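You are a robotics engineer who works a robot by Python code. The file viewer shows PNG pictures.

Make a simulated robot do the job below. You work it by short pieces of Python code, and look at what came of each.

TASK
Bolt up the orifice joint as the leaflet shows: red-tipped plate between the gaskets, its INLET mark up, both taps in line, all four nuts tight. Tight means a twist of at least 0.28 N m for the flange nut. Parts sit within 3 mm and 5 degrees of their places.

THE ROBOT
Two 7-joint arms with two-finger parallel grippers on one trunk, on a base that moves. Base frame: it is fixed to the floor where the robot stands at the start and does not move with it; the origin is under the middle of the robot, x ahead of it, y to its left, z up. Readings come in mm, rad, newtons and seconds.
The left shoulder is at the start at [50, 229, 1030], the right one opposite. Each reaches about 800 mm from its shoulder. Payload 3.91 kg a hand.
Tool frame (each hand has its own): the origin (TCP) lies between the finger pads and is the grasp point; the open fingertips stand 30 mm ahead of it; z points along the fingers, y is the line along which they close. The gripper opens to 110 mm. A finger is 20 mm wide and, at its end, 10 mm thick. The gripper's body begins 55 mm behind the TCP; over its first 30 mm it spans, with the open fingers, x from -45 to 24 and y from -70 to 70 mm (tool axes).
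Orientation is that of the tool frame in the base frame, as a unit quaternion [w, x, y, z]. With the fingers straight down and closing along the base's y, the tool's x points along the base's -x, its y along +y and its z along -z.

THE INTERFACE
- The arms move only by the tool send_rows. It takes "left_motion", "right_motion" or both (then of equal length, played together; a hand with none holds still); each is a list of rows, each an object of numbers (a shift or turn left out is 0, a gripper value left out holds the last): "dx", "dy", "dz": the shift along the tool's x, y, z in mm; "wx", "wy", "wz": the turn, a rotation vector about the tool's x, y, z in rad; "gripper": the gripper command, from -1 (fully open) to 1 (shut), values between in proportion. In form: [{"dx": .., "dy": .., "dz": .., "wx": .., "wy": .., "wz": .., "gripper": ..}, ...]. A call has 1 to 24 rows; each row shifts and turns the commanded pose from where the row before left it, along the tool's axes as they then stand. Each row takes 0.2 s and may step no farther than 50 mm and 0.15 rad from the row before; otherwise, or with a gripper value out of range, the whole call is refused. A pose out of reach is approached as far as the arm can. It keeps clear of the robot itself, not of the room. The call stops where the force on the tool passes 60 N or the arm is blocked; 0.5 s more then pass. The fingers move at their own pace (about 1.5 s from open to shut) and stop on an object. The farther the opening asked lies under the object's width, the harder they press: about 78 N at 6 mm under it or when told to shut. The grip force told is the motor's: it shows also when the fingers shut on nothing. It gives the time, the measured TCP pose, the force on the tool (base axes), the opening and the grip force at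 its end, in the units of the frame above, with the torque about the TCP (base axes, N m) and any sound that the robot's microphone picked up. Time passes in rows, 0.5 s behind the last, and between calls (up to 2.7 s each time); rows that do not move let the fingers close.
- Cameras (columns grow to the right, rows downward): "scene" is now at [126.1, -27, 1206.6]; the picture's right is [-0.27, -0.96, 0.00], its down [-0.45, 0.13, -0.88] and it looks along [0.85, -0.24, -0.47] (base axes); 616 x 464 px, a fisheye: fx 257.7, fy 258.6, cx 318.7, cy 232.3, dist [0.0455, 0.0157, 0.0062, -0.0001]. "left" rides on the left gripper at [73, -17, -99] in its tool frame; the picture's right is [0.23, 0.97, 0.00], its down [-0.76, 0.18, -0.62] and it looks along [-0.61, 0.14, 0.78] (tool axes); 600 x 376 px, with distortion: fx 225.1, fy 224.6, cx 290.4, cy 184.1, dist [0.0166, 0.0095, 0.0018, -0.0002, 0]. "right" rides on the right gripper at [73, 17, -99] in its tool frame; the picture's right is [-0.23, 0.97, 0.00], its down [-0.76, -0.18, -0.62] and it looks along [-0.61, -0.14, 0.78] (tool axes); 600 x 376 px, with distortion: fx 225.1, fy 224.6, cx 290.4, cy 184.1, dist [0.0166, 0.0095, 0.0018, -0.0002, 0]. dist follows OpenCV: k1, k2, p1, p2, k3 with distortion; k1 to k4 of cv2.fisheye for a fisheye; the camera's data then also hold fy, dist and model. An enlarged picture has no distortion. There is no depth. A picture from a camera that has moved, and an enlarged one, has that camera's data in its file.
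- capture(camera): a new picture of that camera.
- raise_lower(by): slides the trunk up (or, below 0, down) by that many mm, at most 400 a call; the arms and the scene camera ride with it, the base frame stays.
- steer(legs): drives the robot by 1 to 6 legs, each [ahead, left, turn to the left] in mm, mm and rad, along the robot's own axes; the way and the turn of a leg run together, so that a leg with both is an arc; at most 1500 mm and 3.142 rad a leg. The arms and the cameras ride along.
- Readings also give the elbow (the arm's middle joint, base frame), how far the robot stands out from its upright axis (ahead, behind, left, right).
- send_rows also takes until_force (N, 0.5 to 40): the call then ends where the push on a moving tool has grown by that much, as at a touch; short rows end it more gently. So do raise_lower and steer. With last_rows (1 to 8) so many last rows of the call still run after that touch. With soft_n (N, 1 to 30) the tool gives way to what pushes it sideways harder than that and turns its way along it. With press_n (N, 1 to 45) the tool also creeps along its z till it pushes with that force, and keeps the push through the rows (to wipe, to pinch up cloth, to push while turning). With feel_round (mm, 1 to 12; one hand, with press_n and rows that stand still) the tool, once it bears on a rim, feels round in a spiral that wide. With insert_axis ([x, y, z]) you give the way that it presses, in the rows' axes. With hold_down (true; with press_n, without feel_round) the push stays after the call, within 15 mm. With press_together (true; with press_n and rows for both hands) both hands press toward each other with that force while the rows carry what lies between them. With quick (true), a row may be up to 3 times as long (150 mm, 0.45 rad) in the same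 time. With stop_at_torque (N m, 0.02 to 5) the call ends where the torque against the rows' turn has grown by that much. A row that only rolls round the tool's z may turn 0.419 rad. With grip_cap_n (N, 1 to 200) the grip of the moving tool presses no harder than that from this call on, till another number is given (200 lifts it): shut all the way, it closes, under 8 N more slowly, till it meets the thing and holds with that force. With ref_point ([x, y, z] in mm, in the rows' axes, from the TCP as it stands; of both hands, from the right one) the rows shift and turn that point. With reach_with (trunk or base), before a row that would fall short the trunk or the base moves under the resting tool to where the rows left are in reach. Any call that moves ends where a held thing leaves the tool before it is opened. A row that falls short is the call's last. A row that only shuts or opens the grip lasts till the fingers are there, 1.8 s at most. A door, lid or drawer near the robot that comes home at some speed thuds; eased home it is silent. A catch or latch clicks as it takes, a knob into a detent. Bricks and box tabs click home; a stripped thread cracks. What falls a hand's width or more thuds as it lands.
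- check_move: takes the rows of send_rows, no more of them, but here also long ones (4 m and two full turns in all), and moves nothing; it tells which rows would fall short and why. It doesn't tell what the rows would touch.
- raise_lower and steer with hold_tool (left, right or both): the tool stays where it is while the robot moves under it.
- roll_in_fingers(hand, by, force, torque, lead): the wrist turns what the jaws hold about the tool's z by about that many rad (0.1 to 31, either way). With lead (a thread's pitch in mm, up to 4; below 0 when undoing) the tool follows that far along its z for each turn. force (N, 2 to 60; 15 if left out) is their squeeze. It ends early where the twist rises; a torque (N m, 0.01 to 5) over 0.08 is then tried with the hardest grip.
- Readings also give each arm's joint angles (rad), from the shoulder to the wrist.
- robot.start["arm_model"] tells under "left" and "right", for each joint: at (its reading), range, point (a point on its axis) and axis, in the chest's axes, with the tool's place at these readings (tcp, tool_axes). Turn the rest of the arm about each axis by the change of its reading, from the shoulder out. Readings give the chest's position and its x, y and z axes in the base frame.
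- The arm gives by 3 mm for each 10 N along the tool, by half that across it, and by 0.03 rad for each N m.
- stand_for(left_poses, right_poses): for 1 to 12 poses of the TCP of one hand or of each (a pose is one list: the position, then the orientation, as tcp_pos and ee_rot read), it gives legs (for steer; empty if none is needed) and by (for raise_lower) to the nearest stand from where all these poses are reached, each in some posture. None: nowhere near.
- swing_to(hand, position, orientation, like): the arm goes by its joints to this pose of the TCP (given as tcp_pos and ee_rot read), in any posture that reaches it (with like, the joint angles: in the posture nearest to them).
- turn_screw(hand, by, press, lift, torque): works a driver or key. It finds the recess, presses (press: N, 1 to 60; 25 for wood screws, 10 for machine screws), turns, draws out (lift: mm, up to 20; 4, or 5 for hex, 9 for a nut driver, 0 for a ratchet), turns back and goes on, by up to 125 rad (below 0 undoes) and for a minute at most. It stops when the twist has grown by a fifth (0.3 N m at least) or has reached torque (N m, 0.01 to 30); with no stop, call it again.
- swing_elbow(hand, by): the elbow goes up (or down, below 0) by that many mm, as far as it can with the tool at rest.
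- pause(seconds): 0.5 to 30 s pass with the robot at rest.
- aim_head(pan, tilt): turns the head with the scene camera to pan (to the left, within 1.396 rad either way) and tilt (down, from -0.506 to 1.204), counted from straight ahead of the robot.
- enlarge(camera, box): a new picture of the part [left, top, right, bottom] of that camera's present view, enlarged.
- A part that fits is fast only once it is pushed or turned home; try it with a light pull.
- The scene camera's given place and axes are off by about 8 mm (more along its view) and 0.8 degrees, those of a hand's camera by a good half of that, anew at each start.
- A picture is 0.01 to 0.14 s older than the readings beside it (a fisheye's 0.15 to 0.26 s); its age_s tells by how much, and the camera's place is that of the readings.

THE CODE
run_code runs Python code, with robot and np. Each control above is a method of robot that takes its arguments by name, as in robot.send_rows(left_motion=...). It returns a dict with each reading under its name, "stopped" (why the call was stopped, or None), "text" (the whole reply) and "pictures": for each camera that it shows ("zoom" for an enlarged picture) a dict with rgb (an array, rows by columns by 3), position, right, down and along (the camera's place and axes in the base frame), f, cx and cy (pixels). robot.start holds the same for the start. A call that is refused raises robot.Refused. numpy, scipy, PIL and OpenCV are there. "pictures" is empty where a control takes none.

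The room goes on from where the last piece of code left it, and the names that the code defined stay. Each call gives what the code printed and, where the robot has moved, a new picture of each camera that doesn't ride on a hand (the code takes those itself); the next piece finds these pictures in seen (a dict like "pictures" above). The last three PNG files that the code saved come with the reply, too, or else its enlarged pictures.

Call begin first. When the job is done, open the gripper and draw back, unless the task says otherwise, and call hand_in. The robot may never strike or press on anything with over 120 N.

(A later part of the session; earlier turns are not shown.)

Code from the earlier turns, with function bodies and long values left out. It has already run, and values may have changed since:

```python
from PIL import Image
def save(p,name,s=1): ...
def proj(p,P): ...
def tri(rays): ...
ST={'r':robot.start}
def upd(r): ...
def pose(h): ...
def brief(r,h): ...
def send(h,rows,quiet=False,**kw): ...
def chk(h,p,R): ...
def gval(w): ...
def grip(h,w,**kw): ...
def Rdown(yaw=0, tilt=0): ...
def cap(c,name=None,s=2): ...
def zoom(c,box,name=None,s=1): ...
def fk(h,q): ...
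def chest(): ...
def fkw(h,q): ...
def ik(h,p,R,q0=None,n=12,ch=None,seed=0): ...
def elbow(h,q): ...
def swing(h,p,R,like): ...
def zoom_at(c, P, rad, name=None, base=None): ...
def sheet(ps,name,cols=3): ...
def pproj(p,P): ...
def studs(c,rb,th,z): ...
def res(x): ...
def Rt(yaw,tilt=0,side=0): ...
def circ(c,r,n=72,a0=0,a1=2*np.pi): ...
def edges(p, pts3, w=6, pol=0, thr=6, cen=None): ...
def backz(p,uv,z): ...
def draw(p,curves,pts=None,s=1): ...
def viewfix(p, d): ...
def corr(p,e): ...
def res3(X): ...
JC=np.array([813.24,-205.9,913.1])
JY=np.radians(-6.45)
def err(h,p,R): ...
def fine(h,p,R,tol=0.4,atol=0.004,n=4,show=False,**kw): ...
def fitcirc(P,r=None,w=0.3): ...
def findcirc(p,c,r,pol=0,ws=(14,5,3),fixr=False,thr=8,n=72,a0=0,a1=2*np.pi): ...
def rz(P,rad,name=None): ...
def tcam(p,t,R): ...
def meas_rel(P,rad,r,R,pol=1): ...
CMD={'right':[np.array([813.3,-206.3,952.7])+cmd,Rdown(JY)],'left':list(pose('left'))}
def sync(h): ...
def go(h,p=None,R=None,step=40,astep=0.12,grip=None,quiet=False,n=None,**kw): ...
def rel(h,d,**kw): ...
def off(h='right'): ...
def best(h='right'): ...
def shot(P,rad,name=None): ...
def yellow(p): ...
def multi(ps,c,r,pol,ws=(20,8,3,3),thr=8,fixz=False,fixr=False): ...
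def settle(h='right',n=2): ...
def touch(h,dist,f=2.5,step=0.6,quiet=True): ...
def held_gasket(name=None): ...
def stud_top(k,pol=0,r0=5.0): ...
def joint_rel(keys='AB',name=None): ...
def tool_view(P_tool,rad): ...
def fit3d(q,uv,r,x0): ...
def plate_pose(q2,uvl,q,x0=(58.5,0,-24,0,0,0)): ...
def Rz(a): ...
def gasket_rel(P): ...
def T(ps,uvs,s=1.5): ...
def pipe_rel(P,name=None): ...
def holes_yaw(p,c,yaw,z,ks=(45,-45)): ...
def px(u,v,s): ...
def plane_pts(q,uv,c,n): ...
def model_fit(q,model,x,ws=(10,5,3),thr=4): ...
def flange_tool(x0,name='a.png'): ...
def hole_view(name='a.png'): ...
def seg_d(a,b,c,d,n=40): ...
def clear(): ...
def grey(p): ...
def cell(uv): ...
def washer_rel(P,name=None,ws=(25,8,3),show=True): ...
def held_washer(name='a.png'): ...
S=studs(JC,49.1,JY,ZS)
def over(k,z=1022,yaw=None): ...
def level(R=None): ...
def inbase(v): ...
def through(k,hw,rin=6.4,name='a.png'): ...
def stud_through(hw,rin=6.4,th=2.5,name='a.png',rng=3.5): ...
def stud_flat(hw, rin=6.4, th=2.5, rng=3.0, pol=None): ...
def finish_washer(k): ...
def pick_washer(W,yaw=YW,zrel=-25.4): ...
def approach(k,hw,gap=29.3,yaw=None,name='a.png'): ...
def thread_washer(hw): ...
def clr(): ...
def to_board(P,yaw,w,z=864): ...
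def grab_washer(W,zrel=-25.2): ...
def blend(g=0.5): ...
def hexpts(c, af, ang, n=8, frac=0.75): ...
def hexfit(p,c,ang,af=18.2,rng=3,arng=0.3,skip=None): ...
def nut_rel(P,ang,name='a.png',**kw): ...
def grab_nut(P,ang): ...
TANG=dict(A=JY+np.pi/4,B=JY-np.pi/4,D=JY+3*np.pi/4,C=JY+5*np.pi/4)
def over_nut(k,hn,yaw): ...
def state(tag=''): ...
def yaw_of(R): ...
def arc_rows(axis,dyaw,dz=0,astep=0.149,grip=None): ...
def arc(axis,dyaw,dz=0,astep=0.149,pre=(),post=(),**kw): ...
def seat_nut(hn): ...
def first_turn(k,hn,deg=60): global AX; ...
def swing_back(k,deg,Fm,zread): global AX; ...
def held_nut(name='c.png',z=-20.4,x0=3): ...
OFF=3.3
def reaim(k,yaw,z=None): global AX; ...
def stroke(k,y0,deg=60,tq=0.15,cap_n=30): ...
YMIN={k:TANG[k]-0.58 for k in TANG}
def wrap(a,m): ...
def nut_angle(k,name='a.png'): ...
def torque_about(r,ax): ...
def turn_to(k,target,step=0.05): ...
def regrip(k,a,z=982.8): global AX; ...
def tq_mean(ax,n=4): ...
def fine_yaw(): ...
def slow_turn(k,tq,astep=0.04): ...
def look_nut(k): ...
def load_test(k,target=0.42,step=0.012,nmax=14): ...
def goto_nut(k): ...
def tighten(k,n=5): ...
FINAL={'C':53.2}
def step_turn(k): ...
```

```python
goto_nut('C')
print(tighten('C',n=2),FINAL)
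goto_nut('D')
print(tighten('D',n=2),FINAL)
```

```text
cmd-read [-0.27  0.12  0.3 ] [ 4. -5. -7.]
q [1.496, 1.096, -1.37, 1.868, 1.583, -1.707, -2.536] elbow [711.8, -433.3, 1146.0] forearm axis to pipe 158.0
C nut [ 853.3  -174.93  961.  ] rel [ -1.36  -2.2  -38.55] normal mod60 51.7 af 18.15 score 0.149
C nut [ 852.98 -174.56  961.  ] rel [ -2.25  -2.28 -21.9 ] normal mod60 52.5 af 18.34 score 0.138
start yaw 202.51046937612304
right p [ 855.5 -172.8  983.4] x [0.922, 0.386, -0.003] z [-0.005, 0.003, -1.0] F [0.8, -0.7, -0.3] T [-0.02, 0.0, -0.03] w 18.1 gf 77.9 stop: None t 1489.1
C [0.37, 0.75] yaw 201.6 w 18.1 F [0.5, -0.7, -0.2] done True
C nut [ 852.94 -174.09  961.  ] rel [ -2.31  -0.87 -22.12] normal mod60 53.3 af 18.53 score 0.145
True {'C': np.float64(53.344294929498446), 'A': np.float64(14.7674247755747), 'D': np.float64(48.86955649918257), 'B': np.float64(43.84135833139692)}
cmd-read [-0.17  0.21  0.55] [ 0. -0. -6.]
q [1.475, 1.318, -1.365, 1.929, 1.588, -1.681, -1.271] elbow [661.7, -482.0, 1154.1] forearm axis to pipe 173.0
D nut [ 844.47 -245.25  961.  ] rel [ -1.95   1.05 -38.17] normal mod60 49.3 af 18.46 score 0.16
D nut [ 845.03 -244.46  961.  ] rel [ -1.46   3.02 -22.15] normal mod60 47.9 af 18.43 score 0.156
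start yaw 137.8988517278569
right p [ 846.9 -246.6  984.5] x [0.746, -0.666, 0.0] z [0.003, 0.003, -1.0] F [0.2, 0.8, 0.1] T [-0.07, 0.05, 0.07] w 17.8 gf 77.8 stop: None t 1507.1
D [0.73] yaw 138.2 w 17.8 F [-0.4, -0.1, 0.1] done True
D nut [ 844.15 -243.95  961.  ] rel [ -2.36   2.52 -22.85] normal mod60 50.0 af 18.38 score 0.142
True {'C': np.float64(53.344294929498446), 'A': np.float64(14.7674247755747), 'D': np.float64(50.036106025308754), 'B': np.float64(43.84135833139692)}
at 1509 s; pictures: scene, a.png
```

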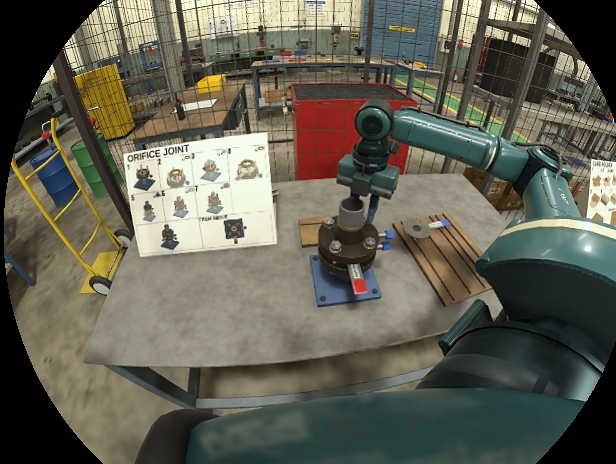

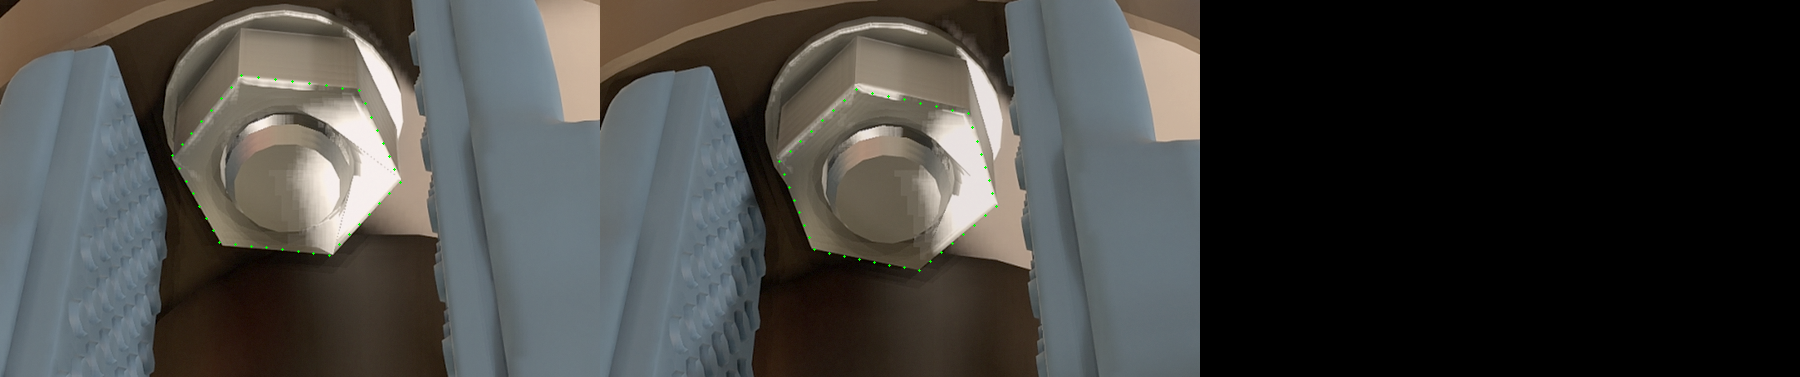

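```python
goto_nut('B')
print(tighten('B',n=2),FINAL)
t=CMD['right'][0]
go('right',[t[0],t[1],1030],step=10,quiet=True);go('right',[t[0],t[1],1100],step=30,quiet=True)
go('right',[835,-208,1110],Rdown(JY),grip=-1,quiet=True);settle(n=5);off()
pf=shot([JC[0]-25,JC[1]-10,940],125);save(pf,'b.png',2)
zoom('scene',[300,185,410,315],'c.png')
```

```text
cmd-read [-0.18 -0.86 -0.35] [ 3.  1. -5.]
q [1.611, 1.169, -1.475, 2.154, 1.656, -1.674, 2.251] elbow [700.5, -449.7, 1156.0] forearm axis to pipe 167.0
B nut [ 783.16 -166.61  961.  ] rel [  2.45  -3.28 -39.53] normal mod60 44.9 af 18.35 score 0.131
B nut [ 782.19 -165.8   961.  ] rel [  1.98  -2.19 -21.8 ] normal mod60 44.8 af 18.18 score 0.134
start yaw -45.20856592108439
right p [ 781.3 -166.2  982.8] x [-0.71, 0.704, -0.002] z [0.002, -0.001, -1.0] F [1.7, 0.6, -0.4] T [0.03, -0.05, 0.01] w 17.7 gf 78.0 stop: None t 1525.9
B [0.43, 0.68] yaw 313.6 w 17.7 F [1.3, 0.3, 0.6] done True
B nut [ 781.29 -166.17  961.  ] rel [  0.54  -0.76 -21.95] normal mod60 46.2 af 18.57 score 0.15
True {'C': np.float64(53.344294929498446), 'A': np.float64(14.7674247755747), 'D': np.float64(50.036106025308754), 'B': np.float64(46.154850341531954)}
cmd-read [-1.  -0.7 -1.9] [ 2. -4. -7.]
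at 1533 s; pictures: scene, a.png, b.png, c.png
```

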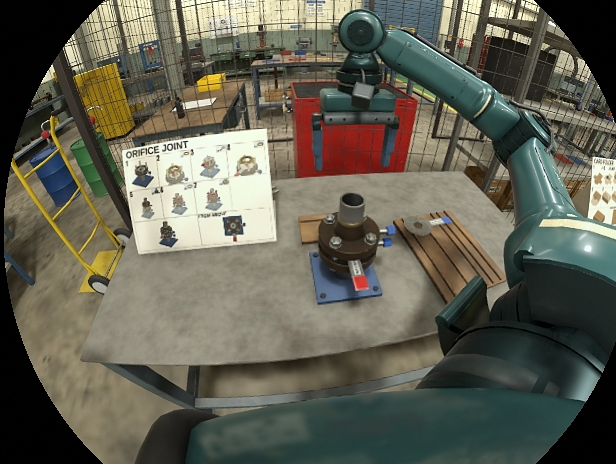

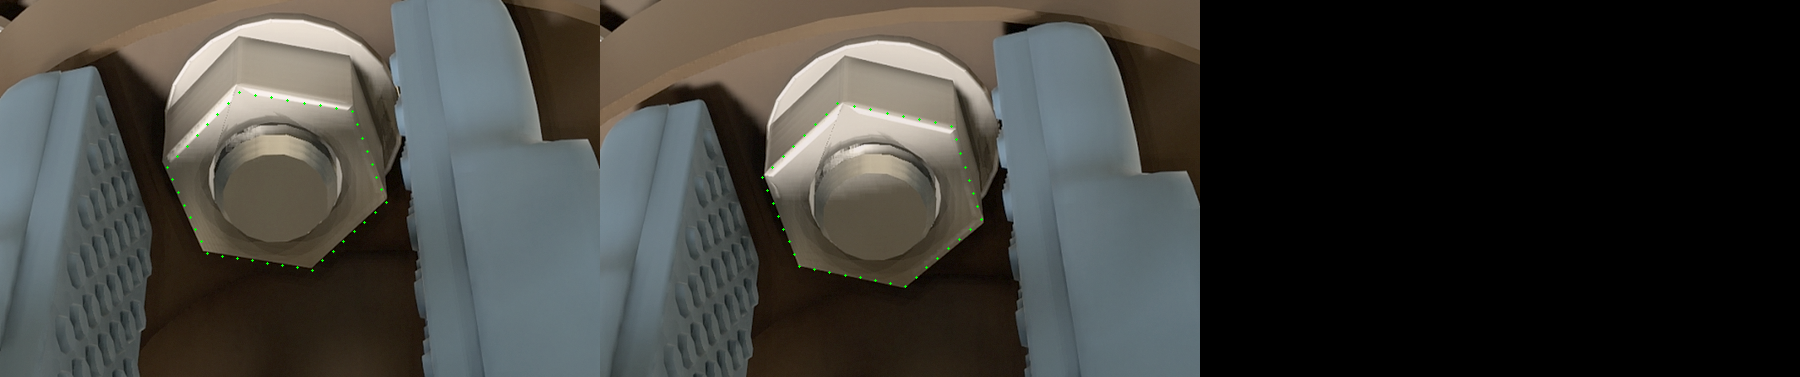

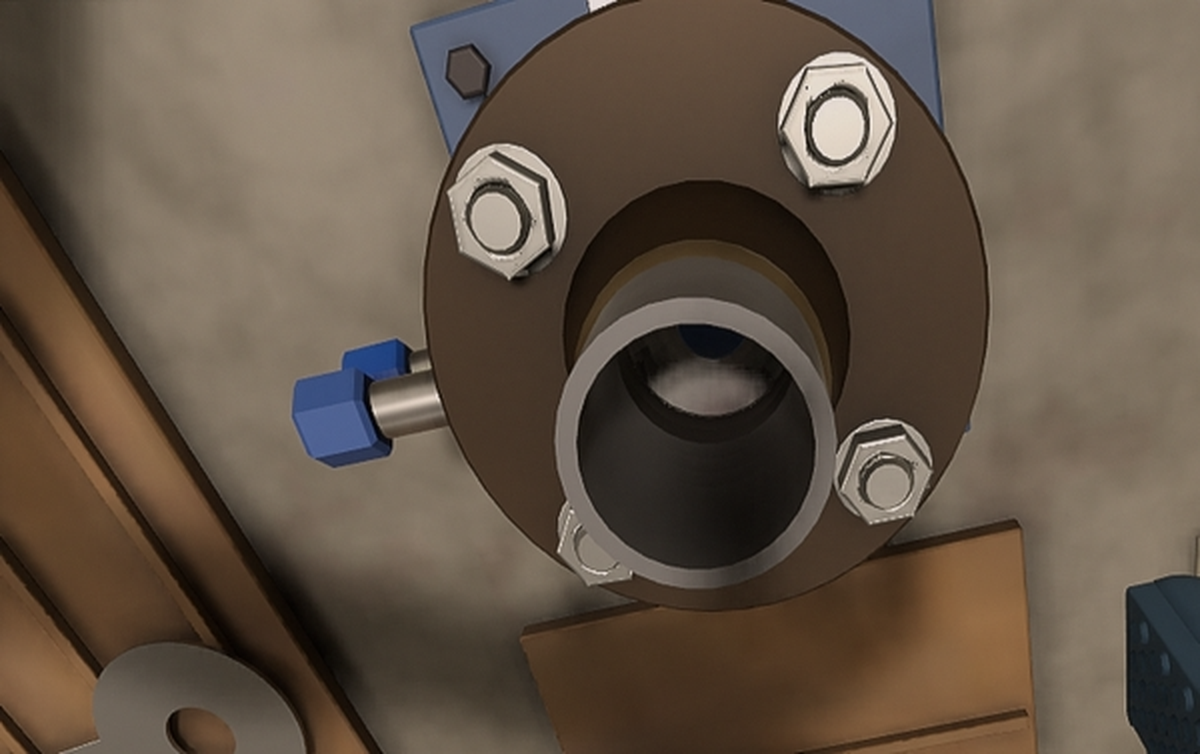

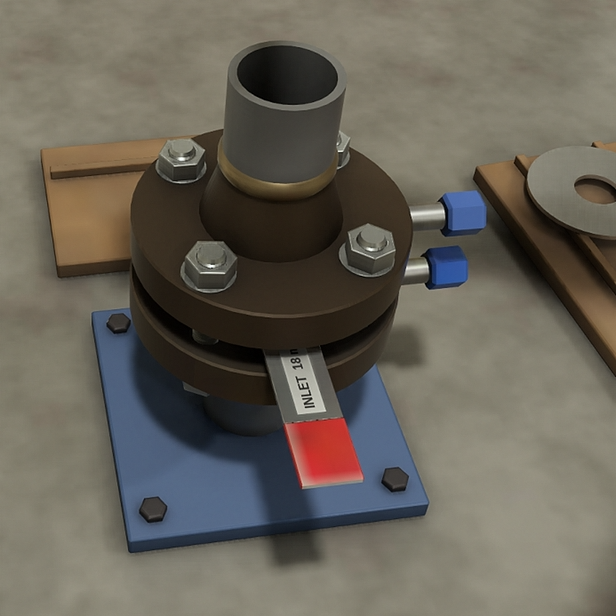

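```python
go('right',[755,-205,1090],Rdown(JY),step=25,quiet=True);settle(n=5);off()
pf=shot([JC[0]-55,JC[1],930],100)
c,r_,m,uv=findcirc(pf,np.r_[JC[:2],1023.7],20.35,0,ws=(8,4,3));print('pipe top',c,r_,m)
L=lambda x,y,z: np.r_[JC[:2],0]+Rz(JY)@np.array([x,y,z])
cur=[np.array([L(x,s*12.4,920.3) for x in np.linspace(-125,-66,16)]) for s in (-1,1)]+[np.array([L(-95.4,y,920.3) for y in np.linspace(-12,12,8)]),circ(np.r_[JC[:2],947],63.4),circ(np.r_[JC[:2],1023.7],20.35,40)]+[circ(s,5,16) for s in S.values()]+[np.array([L(0,y,z) for y in np.linspace(-105,-64,12)]) for z in (938,901)]
Image.fromarray(draw(pf,cur,s=2)).save('a.png')
```

```text
cmd-read [ 1.1  1.7 -0.9] [ 4. -2. -5.]
pipe top [ 813.64 -205.43 1023.7 ] 20.413967851032037 0.021155082811588954
at 1536 s; pictures: scene, a.png
```

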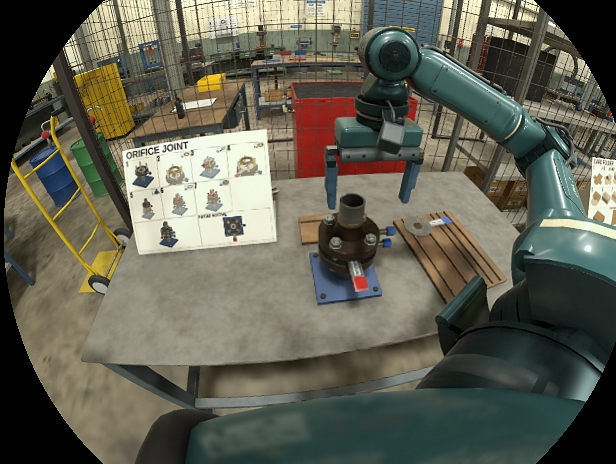

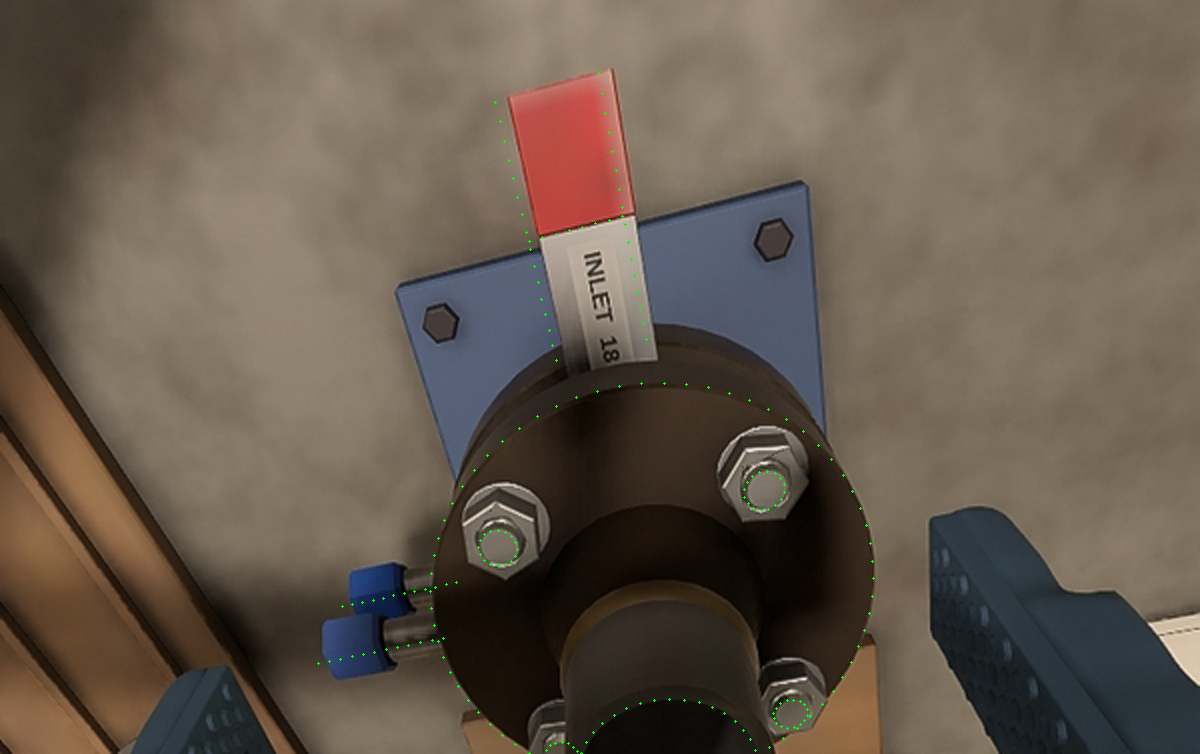

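```python
pts={n:Rz(-JY)@(backz(pf,px(*uv,2),920.3)[0]-np.r_[c[:2],0]) for n,uv in dict(t1=(508,97),t2=(613,69),m1=(540,237),m2=(635,214),b1=(568,370),b2=(658,358)).items()}
for a_,b_ in (('t1','t2'),('m1','m2'),('b1','b2')): print((pts[a_]+pts[b_])/2)
go('right',[755,-205,1140],quiet=True)
go('right',[700,-420,1170],Rdown(0.2),grip=-1);r=settle(n=3);print(r['left_width'],r['right_width'],r['left_tcp_pos'],r['right_tcp_pos'])
zoom('scene',[290,180,420,315],'a.png')
```

```text
[-125.35    2.82  920.3 ]
[-95.72   2.49 920.3 ]
[-62.01   1.94 920.3 ]
right p [ 733.7 -286.9 1150.7] x [-1.0, -0.016, 0.002] z [-0.002, -0.0, -1.0] F [-1.1, -0.3, -0.1] T [-0.02, 0.05, 0.01] w 109.8 gf 0.0 stop: None t 1537.8
['right hand out of reach, approached as far as the arm can: row 3 (row 3: joint 1, 6 at its end (1 is at the shoulder); short by 28.0 mm and 0.035 rad)']
resynced
109.8 109.8 [514.9, 426.1, 1258.3] [733.7, -286.8, 1150.9]
at 1539 s; pictures: scene, a.png
```

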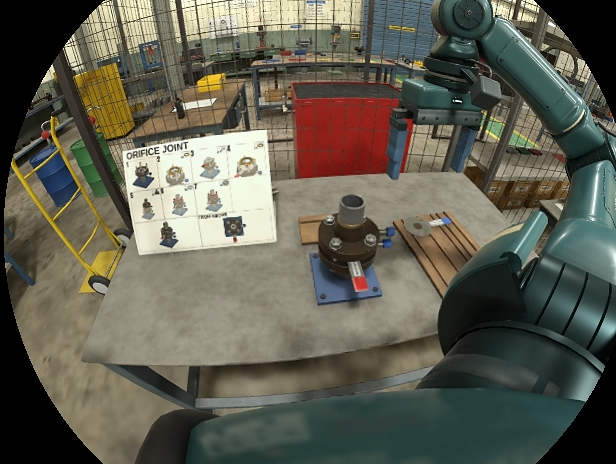

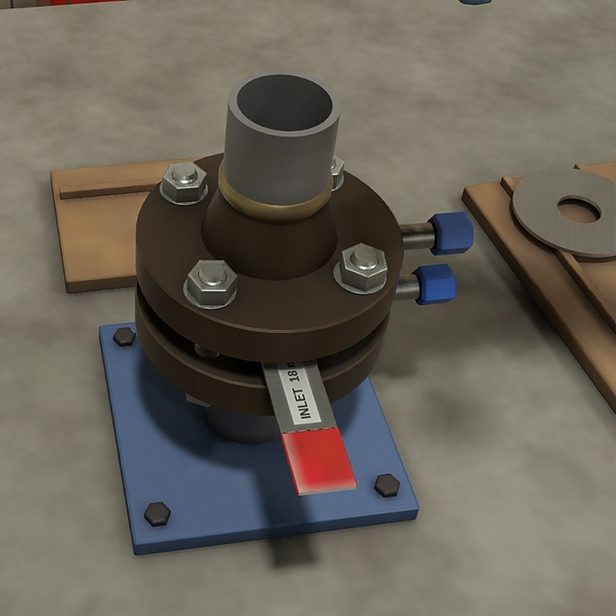

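```python
r=upd(robot.steer(legs=[[-170,0,0]]));print(r['stopped'],r['robot x, y, heading'],r['right_tcp_pos'],r['right_width'])
r=upd(robot.aim_head(pan=-0.5,tilt=0.6))
```

```text
None [179.9, -107.0, 0.373] [578.6, -347.1, 1150.5] 109.8
at 1541 s; pictures: scene
```

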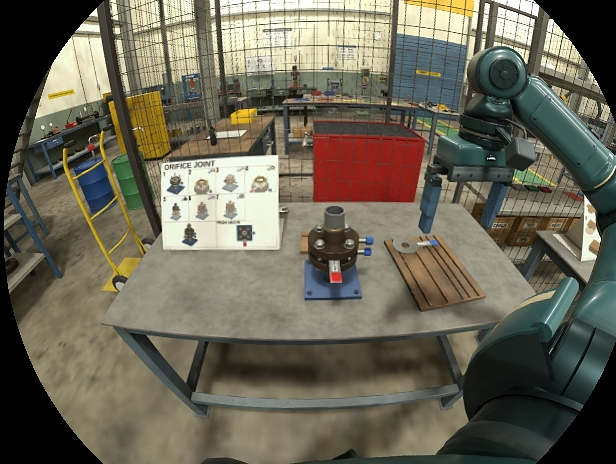

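Request:
hand_in()

```text
Handed in.
```

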